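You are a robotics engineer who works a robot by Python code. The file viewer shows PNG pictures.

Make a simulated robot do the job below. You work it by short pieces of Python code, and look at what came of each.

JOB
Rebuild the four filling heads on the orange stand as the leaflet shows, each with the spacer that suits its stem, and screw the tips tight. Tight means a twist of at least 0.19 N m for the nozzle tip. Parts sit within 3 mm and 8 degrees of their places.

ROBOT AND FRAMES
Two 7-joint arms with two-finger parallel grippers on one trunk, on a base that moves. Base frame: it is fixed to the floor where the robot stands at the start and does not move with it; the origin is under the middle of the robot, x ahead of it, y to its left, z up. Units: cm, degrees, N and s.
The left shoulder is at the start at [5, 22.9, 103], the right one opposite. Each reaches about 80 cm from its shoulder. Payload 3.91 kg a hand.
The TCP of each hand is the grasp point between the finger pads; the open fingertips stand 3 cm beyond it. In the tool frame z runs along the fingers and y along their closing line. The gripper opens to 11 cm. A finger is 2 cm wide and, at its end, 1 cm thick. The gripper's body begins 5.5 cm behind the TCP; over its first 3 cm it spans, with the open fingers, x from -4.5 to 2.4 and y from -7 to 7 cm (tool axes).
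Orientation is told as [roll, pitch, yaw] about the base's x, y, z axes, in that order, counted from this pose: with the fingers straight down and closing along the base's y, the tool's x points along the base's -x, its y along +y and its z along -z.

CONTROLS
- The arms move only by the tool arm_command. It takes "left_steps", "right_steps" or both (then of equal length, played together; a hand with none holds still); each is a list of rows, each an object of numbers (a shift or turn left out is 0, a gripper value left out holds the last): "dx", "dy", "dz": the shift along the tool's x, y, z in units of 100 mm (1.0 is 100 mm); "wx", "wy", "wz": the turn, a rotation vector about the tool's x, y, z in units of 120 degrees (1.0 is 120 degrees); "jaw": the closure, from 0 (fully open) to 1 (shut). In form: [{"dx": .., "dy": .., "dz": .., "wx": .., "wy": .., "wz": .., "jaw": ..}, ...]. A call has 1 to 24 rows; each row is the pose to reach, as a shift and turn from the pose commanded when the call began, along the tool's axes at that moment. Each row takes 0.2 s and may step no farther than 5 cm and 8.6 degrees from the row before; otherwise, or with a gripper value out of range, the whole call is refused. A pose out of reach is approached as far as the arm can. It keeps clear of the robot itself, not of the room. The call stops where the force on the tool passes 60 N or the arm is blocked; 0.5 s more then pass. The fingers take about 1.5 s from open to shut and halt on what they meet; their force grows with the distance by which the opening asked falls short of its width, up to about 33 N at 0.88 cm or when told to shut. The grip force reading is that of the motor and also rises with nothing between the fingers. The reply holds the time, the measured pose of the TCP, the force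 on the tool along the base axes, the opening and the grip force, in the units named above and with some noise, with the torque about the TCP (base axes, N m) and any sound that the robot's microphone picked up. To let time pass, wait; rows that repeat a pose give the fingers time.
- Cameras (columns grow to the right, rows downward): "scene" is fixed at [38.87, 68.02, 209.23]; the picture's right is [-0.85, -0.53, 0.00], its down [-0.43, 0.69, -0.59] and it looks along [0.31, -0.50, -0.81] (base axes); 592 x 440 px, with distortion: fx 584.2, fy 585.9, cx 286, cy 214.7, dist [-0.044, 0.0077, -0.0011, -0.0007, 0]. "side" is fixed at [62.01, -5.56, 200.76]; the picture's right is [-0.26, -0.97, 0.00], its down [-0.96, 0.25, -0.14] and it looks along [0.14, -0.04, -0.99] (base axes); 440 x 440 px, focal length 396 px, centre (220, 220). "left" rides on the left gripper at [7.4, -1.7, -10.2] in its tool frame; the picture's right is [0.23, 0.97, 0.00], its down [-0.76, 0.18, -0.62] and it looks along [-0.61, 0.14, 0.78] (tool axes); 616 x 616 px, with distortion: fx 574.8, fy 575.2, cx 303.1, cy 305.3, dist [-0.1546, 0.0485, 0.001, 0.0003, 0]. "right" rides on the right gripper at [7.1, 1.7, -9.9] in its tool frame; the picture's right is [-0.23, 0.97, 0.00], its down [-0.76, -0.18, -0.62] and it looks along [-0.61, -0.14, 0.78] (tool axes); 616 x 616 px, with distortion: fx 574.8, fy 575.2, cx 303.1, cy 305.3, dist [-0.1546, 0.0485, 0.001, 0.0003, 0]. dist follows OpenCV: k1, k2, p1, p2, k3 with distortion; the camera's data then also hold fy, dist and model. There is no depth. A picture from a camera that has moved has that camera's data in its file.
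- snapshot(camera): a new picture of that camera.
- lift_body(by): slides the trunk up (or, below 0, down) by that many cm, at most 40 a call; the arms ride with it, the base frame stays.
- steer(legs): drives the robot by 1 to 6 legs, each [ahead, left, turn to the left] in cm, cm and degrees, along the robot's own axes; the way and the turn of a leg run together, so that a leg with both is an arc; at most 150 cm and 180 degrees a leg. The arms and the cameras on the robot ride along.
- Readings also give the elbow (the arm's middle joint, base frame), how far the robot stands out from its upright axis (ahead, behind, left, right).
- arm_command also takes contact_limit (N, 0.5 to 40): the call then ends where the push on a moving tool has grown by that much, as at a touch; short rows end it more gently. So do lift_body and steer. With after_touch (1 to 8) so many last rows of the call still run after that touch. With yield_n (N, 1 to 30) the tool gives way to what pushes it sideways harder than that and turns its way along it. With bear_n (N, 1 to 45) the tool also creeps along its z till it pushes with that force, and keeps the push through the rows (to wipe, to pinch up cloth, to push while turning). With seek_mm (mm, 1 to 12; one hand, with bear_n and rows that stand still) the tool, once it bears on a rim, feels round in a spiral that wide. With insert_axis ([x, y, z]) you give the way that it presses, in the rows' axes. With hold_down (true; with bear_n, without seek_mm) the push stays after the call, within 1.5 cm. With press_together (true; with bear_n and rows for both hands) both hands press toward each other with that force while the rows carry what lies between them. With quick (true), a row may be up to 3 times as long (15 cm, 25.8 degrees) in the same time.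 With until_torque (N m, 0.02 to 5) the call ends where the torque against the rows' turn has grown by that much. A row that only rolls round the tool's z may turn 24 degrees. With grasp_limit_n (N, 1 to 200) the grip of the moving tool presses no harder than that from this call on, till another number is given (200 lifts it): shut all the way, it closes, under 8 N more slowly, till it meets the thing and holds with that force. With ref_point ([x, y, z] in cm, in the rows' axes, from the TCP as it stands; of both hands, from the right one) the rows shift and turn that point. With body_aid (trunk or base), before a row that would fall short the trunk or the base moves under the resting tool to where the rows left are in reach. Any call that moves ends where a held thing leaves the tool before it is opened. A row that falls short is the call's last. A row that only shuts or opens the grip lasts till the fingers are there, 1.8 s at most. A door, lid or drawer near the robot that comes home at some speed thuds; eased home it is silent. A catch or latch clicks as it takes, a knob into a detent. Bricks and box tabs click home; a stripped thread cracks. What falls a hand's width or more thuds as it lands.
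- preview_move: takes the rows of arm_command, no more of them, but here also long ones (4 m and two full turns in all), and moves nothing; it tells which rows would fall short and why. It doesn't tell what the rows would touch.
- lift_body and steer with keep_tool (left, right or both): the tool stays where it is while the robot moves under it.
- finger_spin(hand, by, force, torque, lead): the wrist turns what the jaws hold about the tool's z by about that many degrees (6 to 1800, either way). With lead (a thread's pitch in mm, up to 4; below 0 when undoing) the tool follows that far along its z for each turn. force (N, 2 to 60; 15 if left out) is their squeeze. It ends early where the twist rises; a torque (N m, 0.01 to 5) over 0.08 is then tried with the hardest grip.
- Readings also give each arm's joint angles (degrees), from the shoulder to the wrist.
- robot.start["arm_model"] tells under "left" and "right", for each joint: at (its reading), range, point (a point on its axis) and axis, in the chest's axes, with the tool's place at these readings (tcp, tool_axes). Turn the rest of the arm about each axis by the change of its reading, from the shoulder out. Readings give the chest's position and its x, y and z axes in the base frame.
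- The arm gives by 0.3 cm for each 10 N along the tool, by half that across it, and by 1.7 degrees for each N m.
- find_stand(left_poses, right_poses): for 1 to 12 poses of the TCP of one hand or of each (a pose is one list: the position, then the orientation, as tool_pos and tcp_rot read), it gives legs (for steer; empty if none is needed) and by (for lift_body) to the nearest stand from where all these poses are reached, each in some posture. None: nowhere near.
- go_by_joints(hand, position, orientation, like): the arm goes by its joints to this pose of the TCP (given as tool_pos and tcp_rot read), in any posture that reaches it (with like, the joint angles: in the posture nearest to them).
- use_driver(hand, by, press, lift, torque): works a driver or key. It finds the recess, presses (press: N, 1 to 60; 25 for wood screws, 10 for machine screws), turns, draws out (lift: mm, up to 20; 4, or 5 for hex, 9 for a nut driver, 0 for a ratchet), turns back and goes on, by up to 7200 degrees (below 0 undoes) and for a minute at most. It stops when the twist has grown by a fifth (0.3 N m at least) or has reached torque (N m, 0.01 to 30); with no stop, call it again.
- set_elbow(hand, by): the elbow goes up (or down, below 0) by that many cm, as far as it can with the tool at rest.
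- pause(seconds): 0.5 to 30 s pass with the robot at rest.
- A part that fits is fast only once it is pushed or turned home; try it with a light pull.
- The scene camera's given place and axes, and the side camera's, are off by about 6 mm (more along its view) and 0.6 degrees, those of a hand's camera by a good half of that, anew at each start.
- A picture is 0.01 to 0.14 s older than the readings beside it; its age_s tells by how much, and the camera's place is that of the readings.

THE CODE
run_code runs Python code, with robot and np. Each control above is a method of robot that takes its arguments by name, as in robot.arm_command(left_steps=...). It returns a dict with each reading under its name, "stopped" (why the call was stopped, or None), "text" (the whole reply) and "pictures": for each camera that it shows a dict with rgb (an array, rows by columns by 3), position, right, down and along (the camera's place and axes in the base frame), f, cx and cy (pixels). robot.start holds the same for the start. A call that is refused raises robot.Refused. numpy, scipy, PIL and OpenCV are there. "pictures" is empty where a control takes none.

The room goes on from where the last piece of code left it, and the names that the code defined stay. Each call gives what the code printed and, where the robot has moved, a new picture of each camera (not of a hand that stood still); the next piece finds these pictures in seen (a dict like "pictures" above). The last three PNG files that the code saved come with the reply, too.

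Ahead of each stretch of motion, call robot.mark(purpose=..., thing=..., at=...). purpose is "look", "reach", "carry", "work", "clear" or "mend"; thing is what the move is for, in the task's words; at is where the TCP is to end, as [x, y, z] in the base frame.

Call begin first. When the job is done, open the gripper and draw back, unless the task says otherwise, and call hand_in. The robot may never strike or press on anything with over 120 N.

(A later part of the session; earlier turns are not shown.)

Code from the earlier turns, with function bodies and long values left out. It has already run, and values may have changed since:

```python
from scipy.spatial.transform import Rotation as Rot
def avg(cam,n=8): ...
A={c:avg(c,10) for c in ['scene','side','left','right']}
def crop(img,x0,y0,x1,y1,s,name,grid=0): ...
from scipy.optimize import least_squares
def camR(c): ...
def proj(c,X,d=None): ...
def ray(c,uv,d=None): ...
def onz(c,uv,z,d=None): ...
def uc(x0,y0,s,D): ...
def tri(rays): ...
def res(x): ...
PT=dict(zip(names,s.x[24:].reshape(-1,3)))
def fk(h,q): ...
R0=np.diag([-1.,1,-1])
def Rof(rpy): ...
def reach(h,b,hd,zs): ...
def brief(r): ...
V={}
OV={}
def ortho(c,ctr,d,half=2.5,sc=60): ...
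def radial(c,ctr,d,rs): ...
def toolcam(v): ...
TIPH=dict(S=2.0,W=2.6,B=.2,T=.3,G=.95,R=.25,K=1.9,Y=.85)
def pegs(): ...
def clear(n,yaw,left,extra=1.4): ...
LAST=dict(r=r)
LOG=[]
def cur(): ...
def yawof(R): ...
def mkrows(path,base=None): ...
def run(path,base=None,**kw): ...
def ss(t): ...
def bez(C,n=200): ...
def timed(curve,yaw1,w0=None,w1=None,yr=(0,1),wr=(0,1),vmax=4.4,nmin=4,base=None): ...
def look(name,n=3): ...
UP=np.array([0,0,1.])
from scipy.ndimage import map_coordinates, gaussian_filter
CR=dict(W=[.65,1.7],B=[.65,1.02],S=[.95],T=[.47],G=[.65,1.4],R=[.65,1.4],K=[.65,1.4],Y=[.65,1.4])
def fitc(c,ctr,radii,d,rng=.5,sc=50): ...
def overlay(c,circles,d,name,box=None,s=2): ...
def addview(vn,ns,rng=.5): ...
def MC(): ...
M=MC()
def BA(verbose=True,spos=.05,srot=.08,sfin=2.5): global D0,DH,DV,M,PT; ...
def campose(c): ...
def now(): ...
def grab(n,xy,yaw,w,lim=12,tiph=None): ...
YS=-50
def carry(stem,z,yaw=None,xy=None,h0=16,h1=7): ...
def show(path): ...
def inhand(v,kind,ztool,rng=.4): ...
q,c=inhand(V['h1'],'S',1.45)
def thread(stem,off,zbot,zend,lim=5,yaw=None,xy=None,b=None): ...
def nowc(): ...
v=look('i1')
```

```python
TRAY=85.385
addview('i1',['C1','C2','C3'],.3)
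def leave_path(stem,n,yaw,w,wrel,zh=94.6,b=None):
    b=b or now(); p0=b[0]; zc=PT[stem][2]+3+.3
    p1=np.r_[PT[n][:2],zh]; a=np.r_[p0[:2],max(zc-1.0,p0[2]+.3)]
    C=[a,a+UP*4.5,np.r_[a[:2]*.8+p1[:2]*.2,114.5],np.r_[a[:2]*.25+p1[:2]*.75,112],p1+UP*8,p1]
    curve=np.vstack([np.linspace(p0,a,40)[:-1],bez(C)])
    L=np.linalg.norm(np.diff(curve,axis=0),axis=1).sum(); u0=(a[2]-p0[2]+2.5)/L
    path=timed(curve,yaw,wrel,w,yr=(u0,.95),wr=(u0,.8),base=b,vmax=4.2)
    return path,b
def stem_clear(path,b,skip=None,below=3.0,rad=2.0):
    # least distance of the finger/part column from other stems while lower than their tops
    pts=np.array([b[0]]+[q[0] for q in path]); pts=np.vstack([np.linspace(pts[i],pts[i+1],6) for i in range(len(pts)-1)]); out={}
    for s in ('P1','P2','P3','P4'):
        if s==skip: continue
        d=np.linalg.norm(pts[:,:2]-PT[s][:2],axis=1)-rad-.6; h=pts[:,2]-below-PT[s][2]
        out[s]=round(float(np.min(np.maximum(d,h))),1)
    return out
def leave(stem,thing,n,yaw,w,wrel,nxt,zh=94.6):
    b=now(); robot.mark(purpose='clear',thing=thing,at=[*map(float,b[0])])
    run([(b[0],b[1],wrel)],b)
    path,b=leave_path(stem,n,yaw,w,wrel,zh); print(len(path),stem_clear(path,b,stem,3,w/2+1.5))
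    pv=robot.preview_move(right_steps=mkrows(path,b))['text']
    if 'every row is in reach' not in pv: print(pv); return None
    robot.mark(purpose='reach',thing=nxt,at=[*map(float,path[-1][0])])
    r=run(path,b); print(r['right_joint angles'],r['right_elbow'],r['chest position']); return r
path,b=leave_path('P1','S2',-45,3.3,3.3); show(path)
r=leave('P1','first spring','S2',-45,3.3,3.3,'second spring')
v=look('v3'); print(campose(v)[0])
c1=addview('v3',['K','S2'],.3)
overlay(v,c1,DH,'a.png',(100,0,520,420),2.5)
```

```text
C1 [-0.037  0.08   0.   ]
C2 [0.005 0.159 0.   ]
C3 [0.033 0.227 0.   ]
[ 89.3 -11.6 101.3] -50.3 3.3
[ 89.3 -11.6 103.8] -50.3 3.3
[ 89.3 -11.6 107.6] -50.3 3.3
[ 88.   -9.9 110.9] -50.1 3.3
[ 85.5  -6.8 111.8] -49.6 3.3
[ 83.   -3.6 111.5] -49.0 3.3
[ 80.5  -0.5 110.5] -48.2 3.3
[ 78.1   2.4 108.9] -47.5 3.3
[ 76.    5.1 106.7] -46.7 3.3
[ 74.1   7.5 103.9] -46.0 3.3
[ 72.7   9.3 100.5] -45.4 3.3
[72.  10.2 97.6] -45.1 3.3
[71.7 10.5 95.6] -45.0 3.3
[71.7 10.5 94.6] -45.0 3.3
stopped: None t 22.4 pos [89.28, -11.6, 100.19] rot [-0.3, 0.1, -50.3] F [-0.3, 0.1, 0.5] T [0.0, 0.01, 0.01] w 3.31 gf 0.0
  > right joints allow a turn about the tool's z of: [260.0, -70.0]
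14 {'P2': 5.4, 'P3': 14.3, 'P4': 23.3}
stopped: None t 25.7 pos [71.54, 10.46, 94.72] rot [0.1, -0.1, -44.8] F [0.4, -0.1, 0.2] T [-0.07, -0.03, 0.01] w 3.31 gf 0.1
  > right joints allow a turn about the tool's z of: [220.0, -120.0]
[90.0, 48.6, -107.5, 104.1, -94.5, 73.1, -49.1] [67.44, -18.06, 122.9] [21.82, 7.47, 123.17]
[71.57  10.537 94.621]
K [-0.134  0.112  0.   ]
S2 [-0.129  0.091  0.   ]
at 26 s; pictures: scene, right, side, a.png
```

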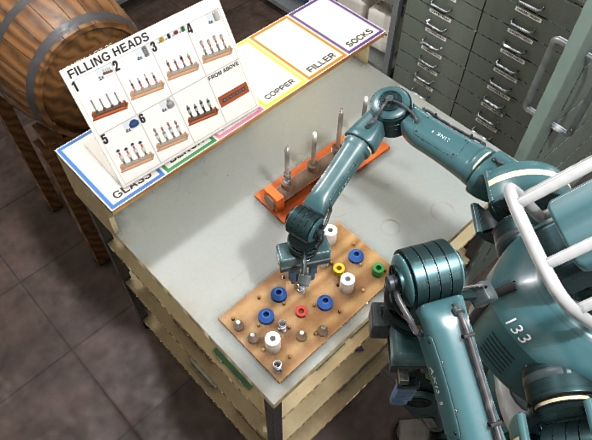

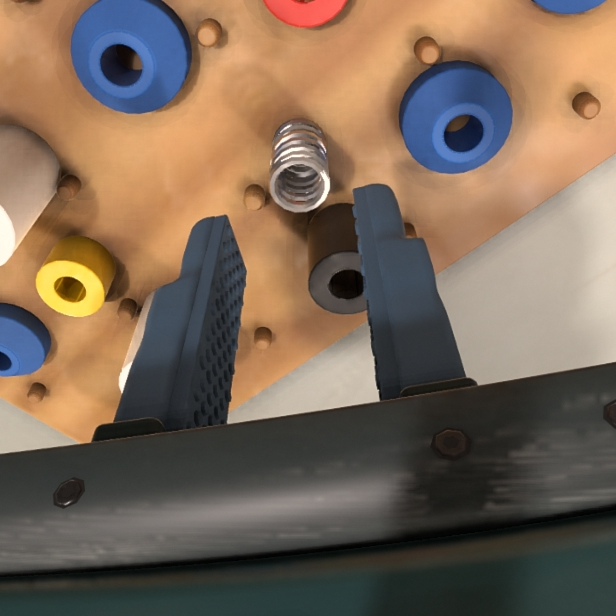

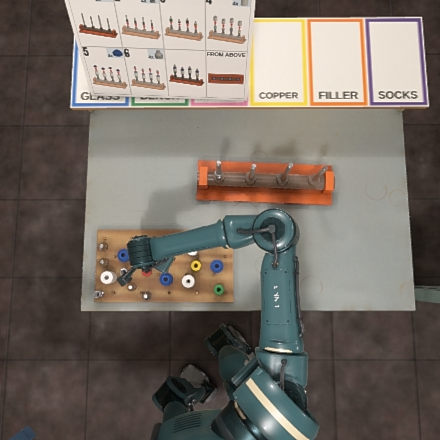

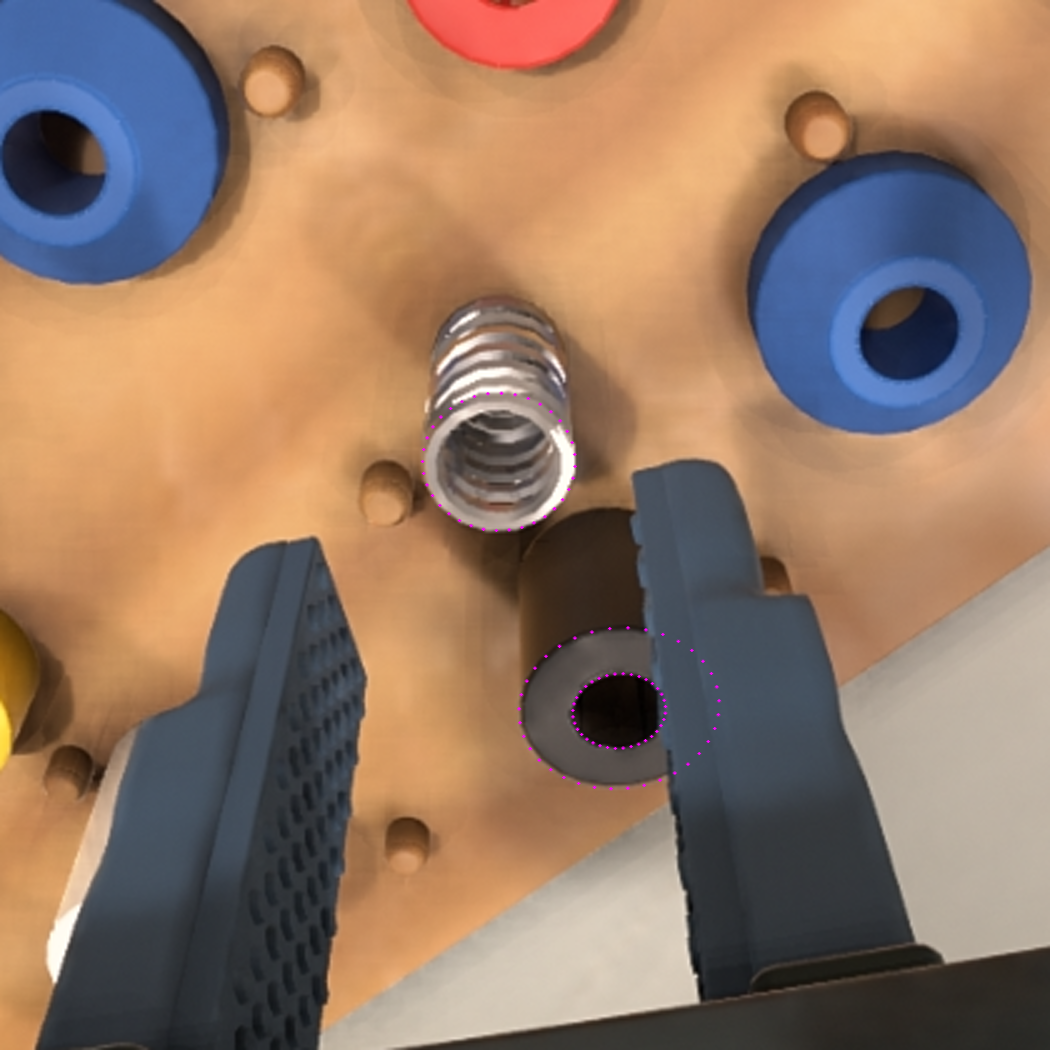

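```python
addview('v3',['B2','B3','Y','c3','b2','b3','a2','a4'],.3)
BA(['P1','P2','P3','P4','C1','cNR','S2','G'])
def seenxy(vn,n): return onz(V[vn],OV[vn][n],PT[n][2],DH)[:2]
def grabc(vn,n,yaw,w,thing,lim=12,tiph=None):
    xy=seenxy(vn,n); b=nowc(); p0=b[0]; z=TRAY+(tiph or TIPH[n[0]])+3; p1=np.r_[xy,z]
    robot.mark(purpose='reach',thing=thing,at=[*map(float,p1)])
    path=timed(bez([p0,np.r_[xy,p0[2]-.6],np.r_[xy,p0[2]-1.5],p1]),yaw,None,w,vmax=1.6,base=b)
    path+=[(p1,Rof([0,0,yaw]),0)]
    r=run(path,b,grasp_limit_n=lim); g=look('g'+n); pg=campose(g)[0]
    print('aim',p1,'got',pg); GR[n]=dict(ztop=pg[2]-PT[n][2],zbot=pg[2]-TRAY); print(GR[n]); return r
GR={}
def docarry(stem,z,thing,name,yaw=None):
    path,b=carry(stem,z,yaw); print(len(path),stem_clear(path,b,stem,5,2.6))
    pv=robot.preview_move(right_steps=mkrows(path,b))['text']
    if 'every row is in reach' not in pv: print(pv); return None
    robot.mark(purpose='carry',thing=thing,at=[*map(float,path[-1][0])])
    r=run(path,b); print(r['right_joint angles'],r['right_elbow'],r['chest position'])
    return look(name)
def carry(stem,z,yaw=None,xy=None,h0=17,h1=6):
    yaw=YS if yaw is None else yaw
    b=now(); p0=b[0]; p1=np.r_[PT[stem][:2] if xy is None else xy,z]
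    top=max(z,113.5)
    C=[p0,p0+UP*9,p0+UP*h0,np.r_[(p0[:2]*.6+p1[:2]*.4),top+6],np.r_[p1[:2],top+h1],p1]
    return timed(bez(C),yaw,yr=(.13,.97),base=b),b
TRAY=PT['cNR'][2]
r=grabc('v3','S2',-45,3.3,'second spring')
if r['stopped'] is None and 1.7<r['right_grip_width']<2.1:
    v=docarry('P2',PT['P2'][2]+8.4,'second spring','h2')
    c1=addview('h2',['P2','P3','C2','C3','C4'],.25)
    overlay(v,c1,DH,'a.png',(0,0,616,450),2)
```

```text
B2 [-0.119  0.101  0.   ]
B3 [-0.096  0.132  0.   ]
Y [-0.118  0.152  0.   ]
c3 [-0.179  0.042  0.   ]
b2 [-0.079  0.027  0.   ]
b3 [-0.069 -0.019  0.   ]
a2 [-0.011  0.076  0.   ]
a4 [-0.03  -0.091  0.   ]
rms 0.57 DH [ 0.079 -0.362 -0.993  0.083 -0.105  0.178] +- [0.038 0.041 0.075 0.092 0.087 0.092]
finger res [-1.1 -0.3  0.9  2.7 -1.8 -1.6 -1.3  2.6  1.7 -1.7  2.8  1.1 -3.8 -0.3]
v0 [ 0.001 -0.007 -0.015 -0.014  0.023 -0.019] px 0.47 G 0.76
v1 [ 0.04  -0.05  -0.009 -0.084 -0.029 -0.023] px 0.35 a4 0.96
v2 [-0.015 -0.011 -0.028  0.049 -0.001 -0.02 ] px 0.44 b3 0.94
h1 [-0.004 -0.039 -0.001 -0.02  -0.031  0.009] px 0.16 P1 0.24
g1 [-0.015  0.013  0.007  0.027 -0.     0.01 ] px 0.61 c5 1.11
i1 [ 0.003  0.02  -0.028  0.029  0.025 -0.008] px 0.19 C1 0.23
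v3 [ 0.031  0.037  0.064 -0.006 -0.02   0.063] px 0.54 a4 0.99
P1 [ 89.396 -11.704 105.207] [0.05  0.056 0.119]
P2 [ 86.706 -20.258 103.535] [0.048 0.066 0.102]
P3 [ 84.016 -28.813 105.929] [0.055 0.084 0.098]
P4 [ 81.327 -37.368 104.377] [0.068 0.107 0.168]
C1 [ 89.397 -11.703  91.871] [0.051 0.054 0.119]
cNR [54.012 -6.47  85.417] [0.058 0.054 0.104]
S2 [71.668 10.566 88.896] [0.051 0.048 0.095]
G [58.547 -3.341 88.162] [0.048 0.037 0.107]
stopped: None t 28.7 pos [71.59, 10.42, 90.49] rot [0.3, 0.3, -45.3] F [0.4, 0.8, 0.4] T [-0.03, 0.0, 0.05] w 1.79 gf 9.8
  > right joints allow a turn about the tool's z of: [220.0, -120.0]
aim [71.606 10.599 90.417] got [71.536 10.393 90.352]
{'ztop': np.float64(1.456095953541407), 'zbot': np.float64(4.9350269626115875)}
15 {'P1': 4.6, 'P3': 5.8, 'P4': 14.7}
stopped: None t 32.2 pos [87.0, -19.87, 112.1] rot [-0.3, -0.2, -49.6] F [-0.2, -1.0, 0.1] T [-0.01, 0.01, 0.0] w 1.79 gf 9.4
  > right joints allow a turn about the tool's z of: [270.0, -70.0]
[114.0, 76.8, -104.7, 74.3, -87.5, 100.0, -103.3] [59.73, -31.45, 125.81] [21.85, 7.47, 122.61]
P2 [ 0.002 -0.21   0.   ]
P3 [-0.039 -0.275  0.   ]
C2 [-0.035 -0.128  0.   ]
C3 [-0.061 -0.189  0.   ]
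C4 [-0.077 -0.261  0.   ]
at 32 s; pictures: scene, right, side, a.png
```

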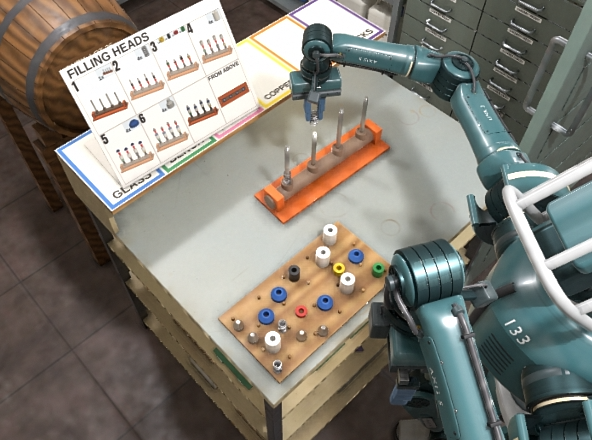

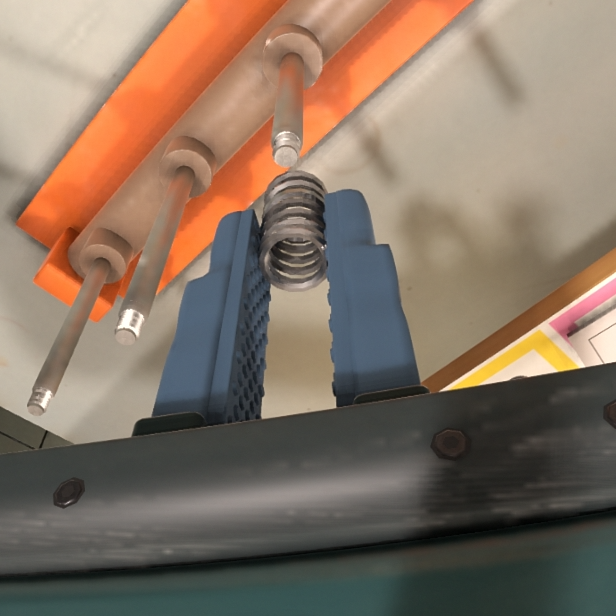

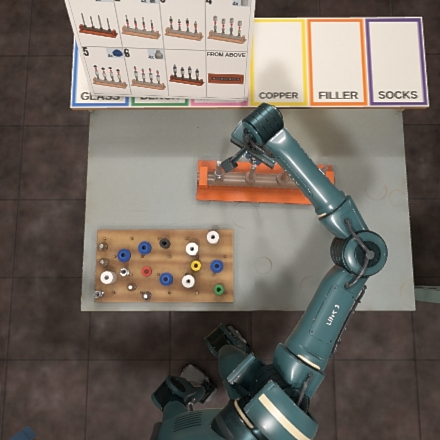

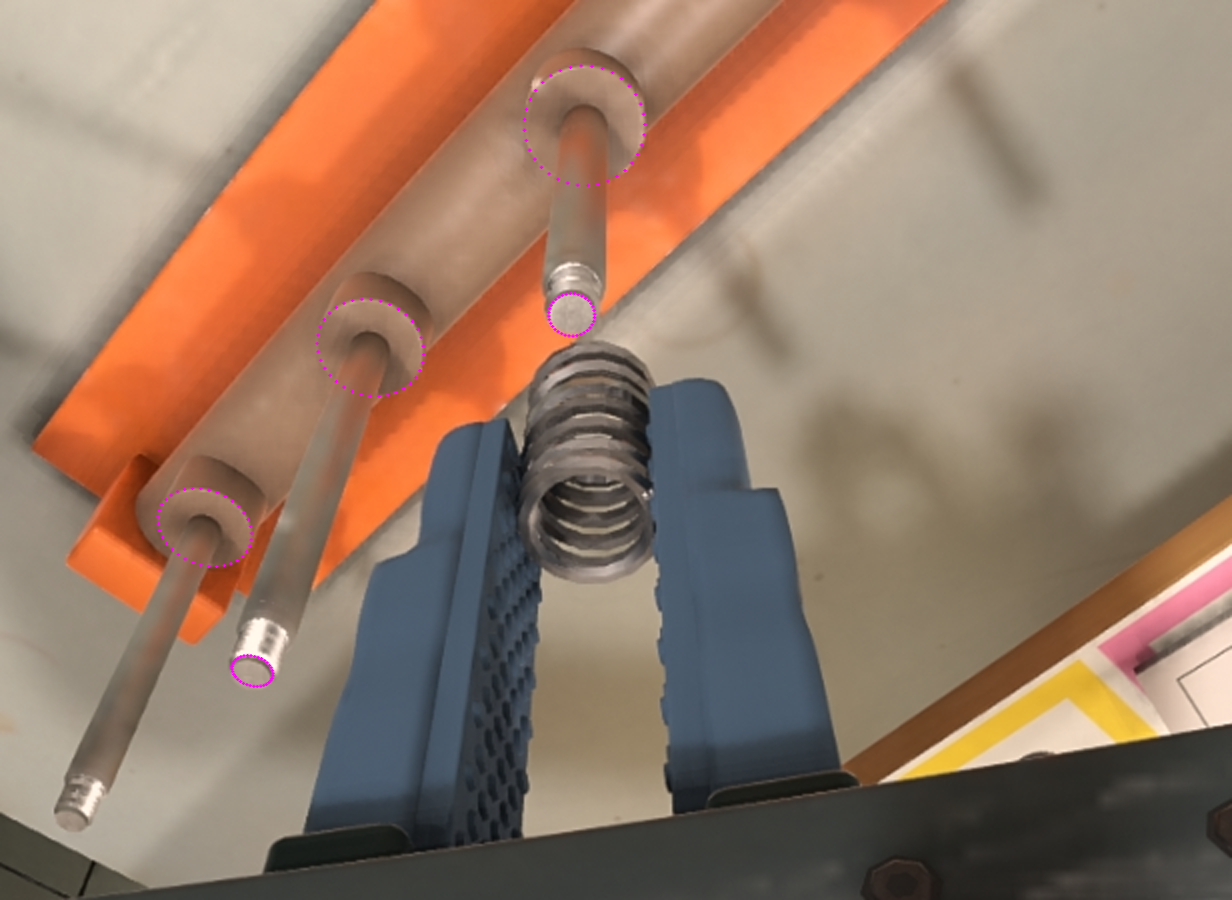

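```python
OV['h2'].update(uc(0,0,2,dict(oNR=(33,447))))
addview('h2',['P4'],.4)
BA(['P1','P2','P3','P4','C1','cNR'],spos=.07,srot=.05)
# rebuild the commanded chain
def mp(vn): 
    v=V[vn]; return (campose(v)[0]+np.array(v['r']['right_tool_pos']))/2
RR=lambda vn:Rof(V[vn]['r']['right_tcp_rot'])
r5=LOG[4][1]
bases=[(np.array([62.38,17.24,115.84]),Rof([.1,-.1,29.9])),(mp('v2'),RR('v2')),(mp('g1'),RR('g1')),(campose(V['h1'])[0],RR('h1')),(mp('i1'),RR('i1')),(np.array([89.3,-11.58,100.17]),Rof(r5['right_tcp_rot'])),(campose(V['v3'])[0],RR('v3')),(mp('gS2'),RR('gS2'))]
CH=[]
for (p0,Rc),((p,R,w),r),vn in zip(bases,LOG,['v2','g1','h1','i1',None,'v3','gS2','h2']):
    CH.append(dict(d=Rc.T@(p-p0),dR=Rc.T@R,p=mp(vn) if vn else np.array(r['right_tool_pos']),R=Rof(r['right_tcp_rot'])))
C0=bases[0]
def chain(x):
    p=C0[0]+x[:3]; R=Rot.from_rotvec(x[3:],degrees=True).as_matrix()@C0[1]; out=[]
    for c in CH:
        p=p+R@c['d']; R=R@c['dR']; out.append(np.r_[c['p']-p,Rot.from_matrix(c['R']@R.T).as_rotvec(degrees=True)])
    return np.array(out),(p,R)
s=least_squares(lambda x:(chain(x)[0]/[.1,.1,.1,.25,.25,.25]).ravel(),np.zeros(6))
e,cm=chain(s.x); print(e); print(cm[0],Rot.from_matrix(cm[1]@R0.T).as_euler('xyz',degrees=True))
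for vn in V:
    if 'r' in V[vn]: 
        p,R=campose(V[vn]); print(vn,p-np.array(V[vn]['r']['right_tool_pos']),Rot.from_matrix(R@RR(vn).T).as_rotvec(degrees=True),camR(V[vn]).T@DV[vn][:3] if vn in DV else '')
crop(V['h2']['rgb'],230,130,360,310,6,'a.png',10)
```

```text
P4 [-0.134 -0.255  0.   ]
rms 0.58 DH [ 0.094 -0.37  -1.001  0.109 -0.076  0.152] +- [0.036 0.039 0.078 0.082 0.078 0.083]
finger res [-0.8 -0.2  1.2  2.8 -1.6 -1.6 -1.1  2.5  2.  -1.7  3.1  1.1 -3.5 -0.3]
v0 [-0.01  -0.026 -0.027 -0.011  0.016 -0.008] px 0.47 G 0.76
v1 [ 0.051 -0.084 -0.017 -0.025 -0.001 -0.013] px 0.34 a4 0.93
v2 [-0.025 -0.004 -0.038  0.023 -0.    -0.01 ] px 0.46 b3 0.98
h1 [-0.011 -0.005 -0.034 -0.002 -0.004 -0.002] px 0.25 P2 0.56
g1 [-0.029  0.016  0.007  0.009  0.     0.004] px 0.61 c5 1.12
i1 [-0.017  0.065 -0.055  0.013  0.019 -0.01 ] px 0.25 C1 0.29
v3 [ 0.036  0.05   0.082 -0.007 -0.006  0.027] px 0.54 a4 0.95
h2 [ 0.05  -0.114  0.047 -0.003 -0.031  0.016] px 0.46 P4 0.94
P1 [ 89.404 -11.733 105.217] [0.055 0.058 0.119]
P2 [ 86.697 -20.295 103.596] [0.051 0.065 0.105]
P3 [ 83.988 -28.857 105.969] [0.054 0.08  0.097]
P4 [ 81.276 -37.42  104.362] [0.063 0.1   0.108]
C1 [ 89.4   -11.73   91.897] [0.056 0.057 0.121]
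cNR [54.003 -6.478 85.42 ] [0.061 0.057 0.109]
[[ 0.181  0.028 -0.063  0.12   0.065  0.057]
 [ 0.069  0.066 -0.119  0.103  0.206 -0.043]
 [-0.038 -0.072  0.019  0.002 -0.14   0.157]
 [ 0.019  0.03  -0.042 -0.203 -0.051 -0.143]
 [-0.005 -0.003  0.002 -0.113  0.154 -0.142]
 [-0.109  0.03   0.069 -0.113  0.013  0.058]
 [-0.133 -0.131  0.037  0.311  0.012 -0.243]
 [ 0.017  0.052  0.096 -0.035  0.112  0.156]]
[ 86.964 -19.945 112.067] [ -0.192  -0.245 -49.756]
v0 [ 0.113 -0.02   0.101] [-0.014  0.02  -0.028] [-0.038 -0.002  0.005]
v1 [-0.044  0.034  0.076] [-0.066 -0.043  0.113] [-0.088  0.027 -0.039]
v2 [ 0.023 -0.018 -0.01 ] [-0.006  0.099 -0.11 ] [-0.005 -0.037  0.027]
g1 [ 0.04  -0.153  0.005] [-0.006 -0.069 -0.017] [ 0.031 -0.012  0.004]
h1 [ 0.098  0.037 -0.044] [ 0.074  0.013 -0.024] [-0.021  0.017  0.023]
i1 [ 0.047  0.037 -0.043] [-0.027 -0.021  0.029] [-0.008 -0.022  0.084]
v3 [ 0.03   0.069 -0.073] [ 0.002 -0.057 -0.045] [ 0.079 -0.058 -0.032]
gS2 [-0.043 -0.018 -0.136] [-0.027  0.107  0.082] 
h2 [-0.039 -0.047  0.126] [-0.009 -0.13   0.002] [ 0.017  0.076 -0.108]
at 32 s; pictures: a.png
```

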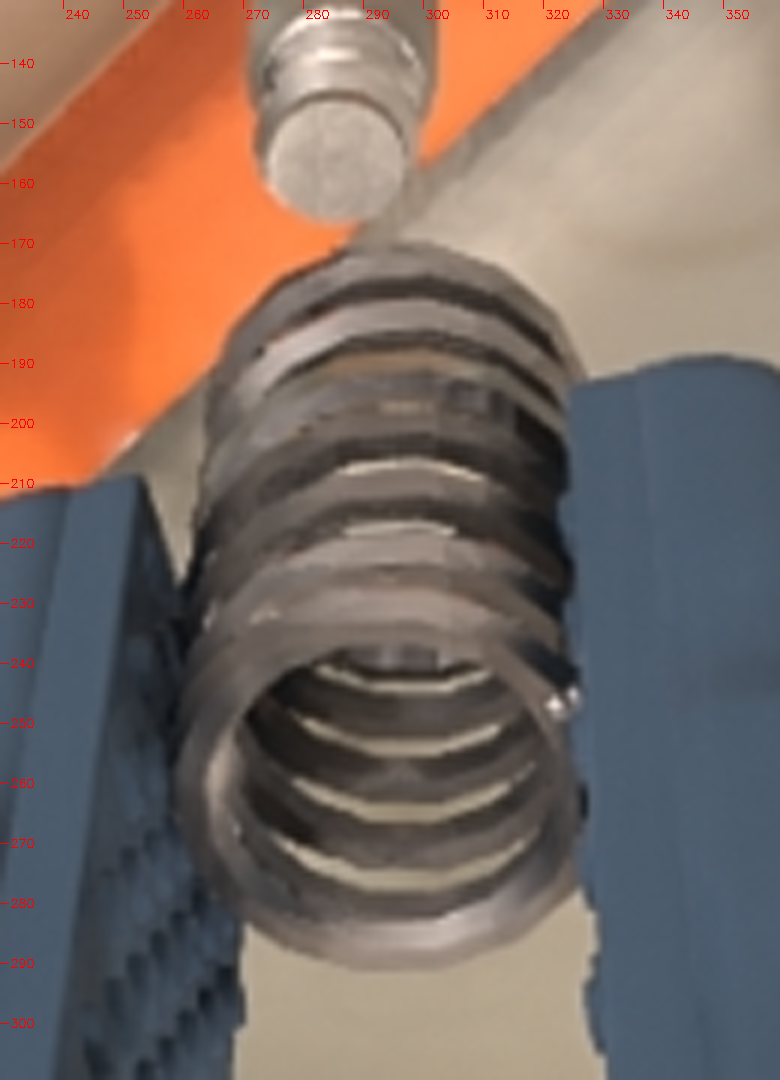

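```python
CMD=dict(p=cm[0],R=cm[1],n=8)
def meas():
    c=robot.snapshot(camera='right')['pictures']['right']; p,R=campose(c); p2,R2=cur()
    return (p+p2)/2,Rot.from_matrix([R,R2]).mean().as_matrix()
def run(path,base=None,**kw):
    rows=mkrows(path,base or now()); r=robot.arm_command(right_steps=rows,**kw); LAST['r']=r; brief(r)
    for l in r['text'].split('\n'):
        if not l.startswith(('left_','right_','clock','trunk','robot x','stands','chest','right joints allow')): print('  >',l)
    pm,Rm=meas(); q=rows[-1]
    if r['stopped'] is None and not any(k in kw for k in ('bear_n','yield_n','seek_mm')):
        p=CMD['p']+CMD['R']@np.array([q['dx'],q['dy'],q['dz']])*10; R=CMD['R']@Rot.from_rotvec(np.array([q['wx'],q['wy'],q['wz']])*120,degrees=True).as_matrix()
        e=pm-p; er=Rot.from_matrix(Rm@R.T).as_rotvec(degrees=True); CMD['n']+=1; g=max(1/CMD['n'],.12)
        if np.linalg.norm(e)>.5: g=1; CMD['n']=1
        print('   err',e.round(2),er.round(2))
        CMD['p']=p+g*e; CMD['R']=Rot.from_rotvec(g*er,degrees=True).as_matrix()@R
    else: CMD.update(p=pm,R=Rm,n=1)
    LOG.append((rows,r)); return r
def now(): return CMD['p'].copy(),CMD['R'].copy()
def actual(vn,ns):
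    # tool position at the picture, from the known points seen in it
    v=V[vn]; p,R=campose(v); pm=(p+np.array(v['r']['right_tool_pos']))/2
    def f(x):
        c=dict(v); c['position']=v['position']+x
        return np.r_[((proj(c,[PT[n] for n in ns],DH)-np.array([OV[vn][n] for n in ns]))/.7).ravel(),(p+x-pm)/.05]
    return p+least_squares(f,np.zeros(3),loss='soft_l1').x
def basefrom(vn,ns,k=.6):
    pa=actual(vn,ns); print('   actual-cmd',(pa-CMD['p']).round(2)); return CMD['p']+k*(pa-CMD['p']),CMD['R'].copy()
def springoff(v,ztop):
    g=gaussian_filter(v['rgb'].astype(float),(.7,2,0))[:,295]; d=np.linalg.norm(np.gradient(g,axis=0),axis=1)
    return d
q=onz(M,(295,291),GR['S2']['ztop']+.03,DH); x0=-np.hypot(q[0],q[1]*1.0)*0+q[0]+.92; print(q,x0, onz(M,(296,298),1.37,DH)[0]+.92)
b=basefrom('h2',['P2','C2','P3','C3'])
robot.mark(purpose='carry',thing='second spring',at=[*map(float,PT['P2']-[0,0,5.05])])
r,t=thread('P2',[x0-.03,0],GR['S2']['zbot'],PT['P2'][2]-5.05,b=b)
v=look('i2'); print(campose(v)[0])
crop(v['rgb'],180,100,440,420,3,'a.png',20)
```

```text
[-0.819 -0.214  1.486] 0.10113366784188937 -0.04179604113713953
   actual-cmd [0.02 0.11 0.06]
target [ 86.743 -20.349] rows 18
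stopped: stopped in row 17 (right hand): the force on the tool changed by as much as was asked; the commanded pose now lies on the row's line, as far along as the tool got t 37.8 pos [86.73, -20.4, 100.77] rot [0.0, 0.3, -50.1] F [1.0, 3.8, -1.5] T [0.09, -0.04, -0.02] w 1.79 gf 9.6
  > stopped in row 17 (right hand): the force on the tool changed by as much as was asked; the commanded pose now lies on the row's line, as far along as the tool got
[ 86.63  -20.405 100.876]
at 38 s; pictures: scene, right, side, a.png
```

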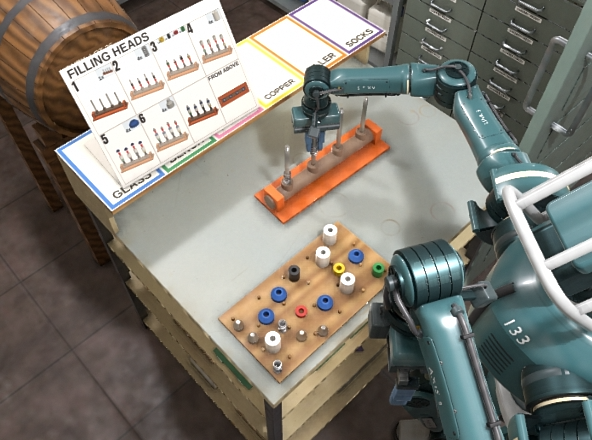

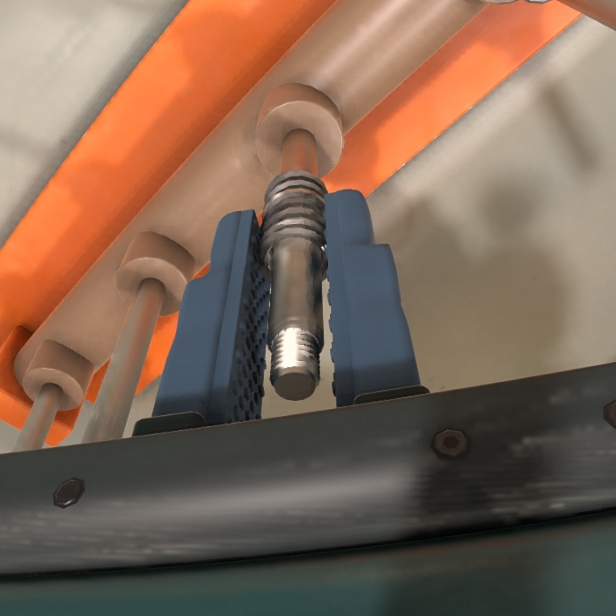

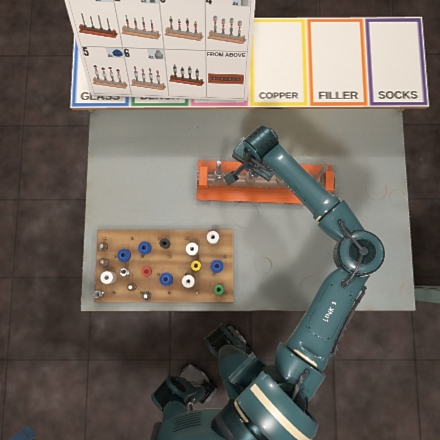

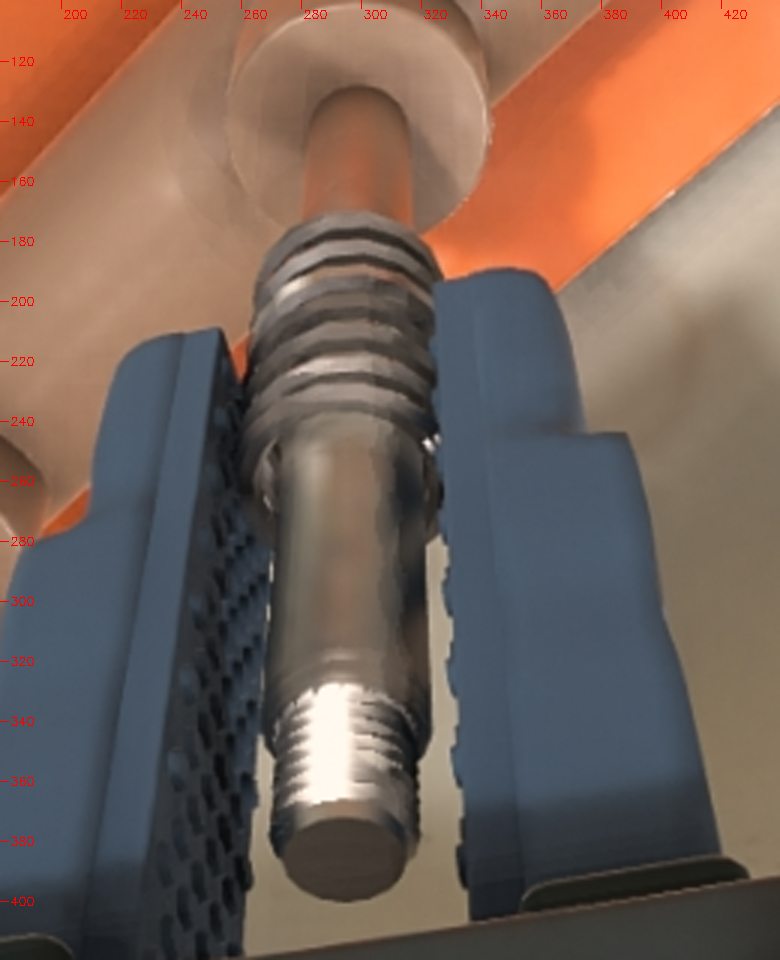

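```python
addview('i2',['C2','C3','C4'],.3); OV['i2'].update(uc(180,100,3,dict(P2=(346,858))))
BA(['P1','P2','P3','P4','C1','cNR'],spos=.07,srot=.05)
print(actual('i2',['P2','C2','C3']))
b=now(); R=Rof([0,0,YS]); p=b[0]
robot.mark(purpose='carry',thing='second spring',at=[*map(float,PT['P2']-[0,0,5.05])])
zend=PT['P2'][2]-5.0
r=run([(np.r_[p[:2]+[.02,.09],z],R,None) for z in np.linspace(p[2],zend,4)[1:]],b,contact_limit=10)
r=leave('P2','second spring','S3',-45,3.2,3.2,'third spring')
v=look('v4'); 
c1=addview('v4',['S3','B4','R','B2'],.3)
overlay(v,c1,DH,'a.png',(0,0,616,450),2)
```

```text
C2 [-0.095 -0.015  0.   ]
C3 [-0.125 -0.006  0.   ]
C4 [-0.112 -0.001  0.   ]
rms 0.58 DH [ 0.098 -0.372 -0.989  0.101 -0.085  0.127] +- [0.035 0.039 0.077 0.081 0.074 0.08 ]
finger res [-0.8 -0.2  1.3  2.8 -1.6 -1.7 -1.   2.4  2.1 -1.7  3.1  1.1 -3.5 -0.4]
v0 [-0.011 -0.031 -0.027 -0.013  0.016 -0.007] px 0.47 G 0.76
v1 [ 0.043 -0.078 -0.017 -0.024  0.002 -0.012] px 0.34 a4 0.94
v2 [-0.025 -0.001 -0.038  0.024 -0.    -0.01 ] px 0.46 b3 1.01
h1 [-0.03  -0.002 -0.051 -0.011  0.004 -0.006] px 0.4 P2 1.03
g1 [-0.028  0.019  0.007  0.01   0.     0.004] px 0.62 c5 1.13
i1 [-0.035  0.058 -0.069  0.011  0.026 -0.014] px 0.3 C3 0.39
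v3 [ 0.032  0.045  0.076 -0.008 -0.005  0.028] px 0.54 a4 0.95
h2 [ 0.031 -0.115  0.041 -0.015 -0.019  0.01 ] px 0.41 P4 0.87
i2 [ 0.055  0.001  0.032  0.023 -0.03   0.008] px 0.29 C3 0.45
P1 [ 89.392 -11.728 105.225] [0.052 0.054 0.114]
P2 [ 86.682 -20.283 103.639] [0.048 0.059 0.092]
P3 [ 83.969 -28.84  105.976] [0.05  0.073 0.092]
P4 [ 81.254 -37.397 104.364] [0.058 0.092 0.103]
C1 [ 89.387 -11.726  91.891] [0.053 0.053 0.113]
cNR [54.    -6.464 85.412] [0.06  0.056 0.108]
[ 86.712 -20.411 100.827]
stopped: None t 39.1 pos [86.75, -20.48, 98.87] rot [0.1, -0.1, -50.1] F [1.8, 3.5, 0.6] T [0.07, -0.01, 0.0] w 1.79 gf 9.7
   err [ 0.04 -0.14  0.2 ] [ 0.01 -0.12 -0.12]
stopped: None t 40.7 pos [86.79, -20.53, 98.82] rot [0.1, -0.1, -50.1] F [0.3, -0.9, -0.9] T [0.02, -0.04, -0.02] w 3.18 gf 0.2
   err [ 0.06 -0.12  0.05] [ 0.01 -0.06 -0.07]
18 {'P1': 2.2, 'P3': 5.2, 'P4': 14.1}
stopped: None t 44.7 pos [70.22, 21.24, 94.54] rot [-0.1, -0.4, -45.1] F [-0.3, 0.1, -0.5] T [-0.03, -0.01, -0.01] w 3.18 gf 0.0
   err [-0.06  0.07 -0.06] [-0.36 -0.12 -0.08]
[90.3, 28.9, -106.7, 89.7, -89.7, 73.8, -44.3] [68.67, -7.3, 122.24] [21.87, 7.54, 122.58]
S3 [-0.088 -0.066  0.   ]
B4 [-0.061  0.01   0.   ]
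R [-0.098  0.028  0.   ]
B2 [-0.076 -0.048  0.   ]
at 45 s; pictures: scene, right, side, a.png
```

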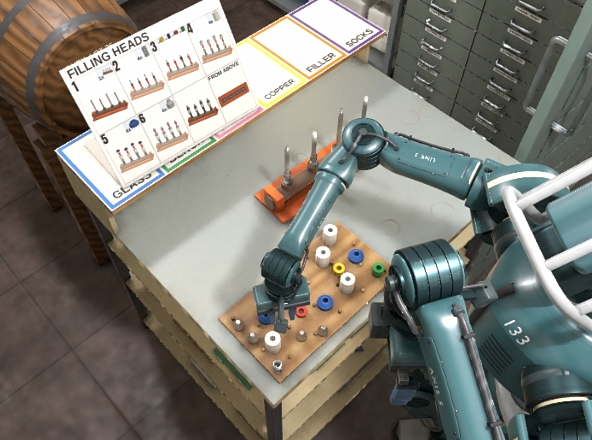

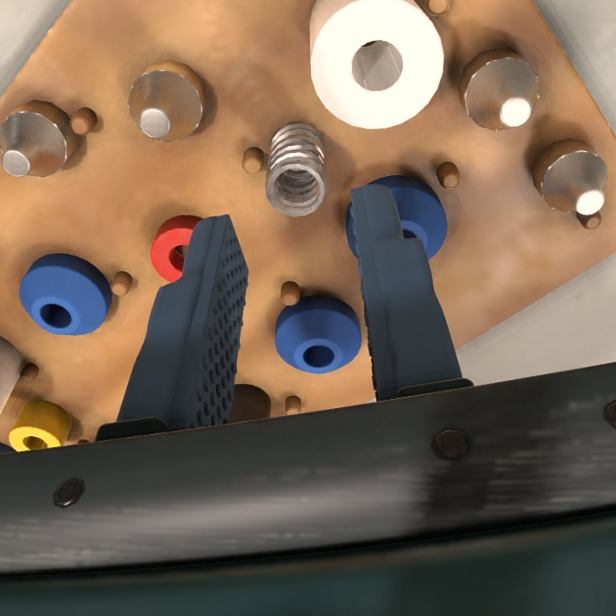

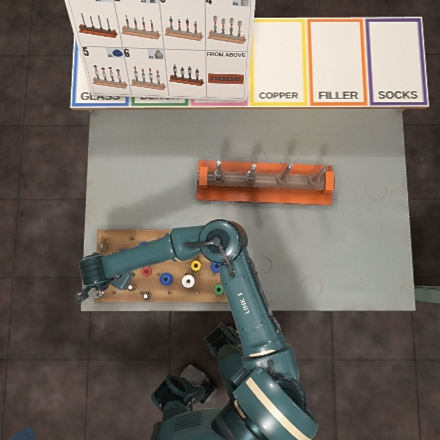

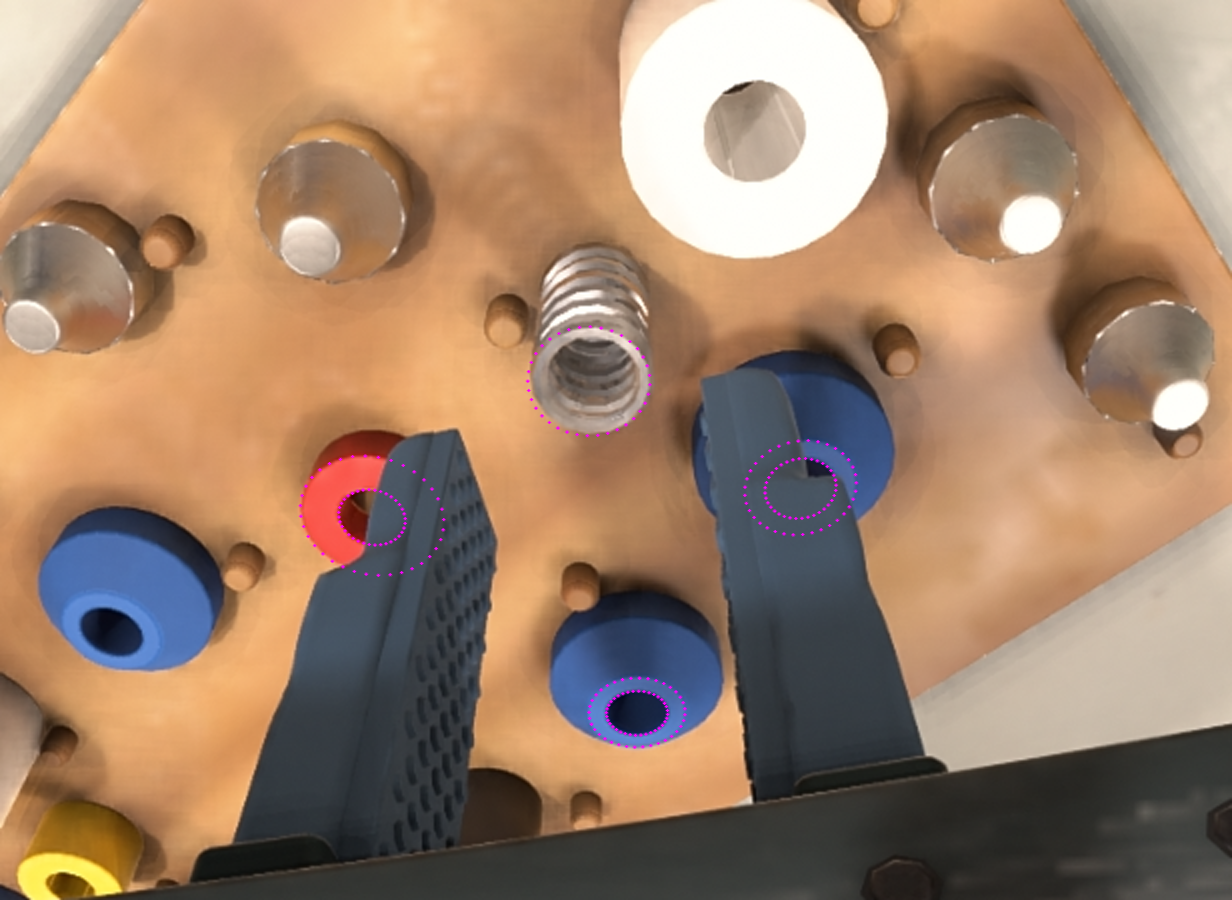

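```python
del OV['v4']['B4']; CR['S']=[.93]
addview('v4',['S3','W4','B3','T1','T2','T3','T4'],.25)
BA(['P1','P2','P3','P4','C1','cNR','S3','T1','W1','B1'],spos=.07,srot=.05)
TRAY=PT['cNR'][2]
def grabc(vn,n,yaw,w,thing,lim=12,tiph=None):
    xy=PT[n][:2]; b=basefrom(vn,list(OV[vn])); p0=b[0]; z=TRAY+(tiph or TIPH[n[0]])+3; p1=np.r_[xy,z]
    robot.mark(purpose='reach',thing=thing,at=[*map(float,p1)])
    path=timed(bez([p0,np.r_[xy,p0[2]-.6],np.r_[xy,p0[2]-1.5],p1]),yaw,None,w,vmax=1.6,base=b)
    path+=[(p1,Rof([0,0,yaw]),0)]
    r=run(path,b,grasp_limit_n=lim); g=look('g'+n); pg=(meas()[0]*2+p1)/3
    print('aim',p1,'got',meas()[0]); GR[n]=dict(ztop=pg[2]-PT[n][2],zbot=pg[2]-TRAY); print(GR[n]); return r
def docarry(stem,z,thing,name,yaw=None):
    for hh in (0,1.5,3,4.5,6):
        path,b=carry(stem,z,yaw,h0=17+2*hh,h1=6+hh); cl=stem_clear(path,b,stem,5.2,2.6)
        if min(cl.values())>=2.5: break
    print(len(path),hh,cl)
    pv=robot.preview_move(right_steps=mkrows(path,b))['text']
    if 'every row is in reach' not in pv or min(cl.values())<1.5: print(pv); return None
    robot.mark(purpose='carry',thing=thing,at=[*map(float,path[-1][0])])
    r=run(path,b); print(r['right_joint angles'],r['right_elbow'],r['chest position'])
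    return look(name)
r=grabc('v4','S3',-45,3.2,'third spring')
if r['stopped'] is None and 1.7<r['right_grip_width']<2.1:
    v=docarry('P3',PT['P3'][2]+8.6,'third spring','h3')
    c1=addview('h3',['P3','P4','C3','C4'],.25)
    overlay(v,c1,DH,'a.png',(0,0,616,450),2)
    crop(v['rgb'],230,130,360,310,6,'b.png',10)
```

```text
S3 [-0.079 -0.052  0.   ]
W4 [-0.083  0.03   0.   ]
B3 [-0.144 -0.076  0.   ]
T1 [-0.055  0.02   0.   ]
T2 [-0.067  0.026  0.   ]
T3 [-0.131  0.007  0.   ]
T4 [-0.121 -0.     0.   ]
rms 0.58 DH [ 0.095 -0.364 -0.992  0.089 -0.113  0.154] +- [0.034 0.038 0.075 0.075 0.071 0.075]
finger res [-1.  -0.3  1.   2.8 -1.9 -1.5 -1.3  2.6  1.9 -1.7  2.9  1.1 -3.7 -0.3]
v0 [-0.018 -0.024 -0.026 -0.01   0.019 -0.008] px 0.48 G 0.78
v1 [ 0.048 -0.081 -0.042 -0.026  0.004 -0.021] px 0.37 a4 0.97
v2 [-0.017 -0.    -0.047  0.024 -0.001 -0.012] px 0.47 b3 1.05
h1 [-0.033 -0.006 -0.056 -0.012  0.006 -0.006] px 0.4 P2 1.02
g1 [-0.021  0.02  -0.001  0.01   0.     0.004] px 0.6 c5 1.1
i1 [-0.038  0.05  -0.074  0.01   0.026 -0.014] px 0.3 C3 0.39
v3 [ 0.01   0.042  0.042 -0.011 -0.003  0.03 ] px 0.57 a4 0.98
h2 [ 0.031 -0.118  0.039 -0.015 -0.018  0.01 ] px 0.41 P4 0.87
i2 [ 0.056 -0.004  0.029  0.021 -0.029  0.008] px 0.28 C3 0.45
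v4 [ 0.055  0.007  0.085  0.003 -0.018  0.01 ] px 0.14 B3 0.26
P1 [ 89.39  -11.722 105.232] [0.05  0.053 0.113]
P2 [ 86.685 -20.279 103.643] [0.046 0.057 0.091]
P3 [ 83.977 -28.838 105.978] [0.049 0.072 0.091]
P4 [ 81.267 -37.398 104.364] [0.057 0.091 0.101]
C1 [ 89.386 -11.719  91.889] [0.051 0.052 0.11 ]
cNR [53.991 -6.46  85.432] [0.059 0.055 0.102]
S3 [70.251 21.19  88.938] [0.056 0.053 0.09 ]
T1 [79.097 25.887 88.128] [0.071 0.058 0.087]
W1 [73.114 -5.546 90.091] [0.077 0.081 0.089]
B1 [65.03  -4.503 87.375] [0.05  0.039 0.088]
   actual-cmd [ 0.04  0.07 -0.11]
stopped: None t 47.4 pos [70.18, 21.12, 90.43] rot [-0.2, -0.3, -45.1] F [0.1, -0.1, -0.1] T [0.04, -0.01, -0.02] w 1.81 gf 9.8
   err [-0.03  0.03 -0.07] [-0.34 -0.02 -0.08]
aim [70.251 21.19  90.432] got [70.203 21.182 90.427]
{'ztop': np.float64(1.4905425949962279), 'zbot': np.float64(4.997034036312854)}
19 0 {'P1': 6.9, 'P2': 5.8, 'P4': 5.8}
stopped: None t 51.7 pos [83.93, -28.89, 114.69] rot [0.1, -0.1, -49.8] F [0.0, -0.6, 0.3] T [-0.01, 0.02, 0.0] w 1.81 gf 10.2
   err [-0.09  0.04 -0.02] [ 0.04 -0.1   0.2 ]
[111.1, 87.0, -92.0, 74.0, -94.4, 108.5, -113.9] [56.0, -34.88, 124.13] [21.87, 7.49, 122.85]
P3 [-0.072  0.155  0.   ]
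P4 [-0.044  0.19   0.   ]
C3 [-0.103  0.135  0.   ]
C4 [-0.084  0.157  0.   ]
at 52 s; pictures: scene, right, side, a.png, b.png
```

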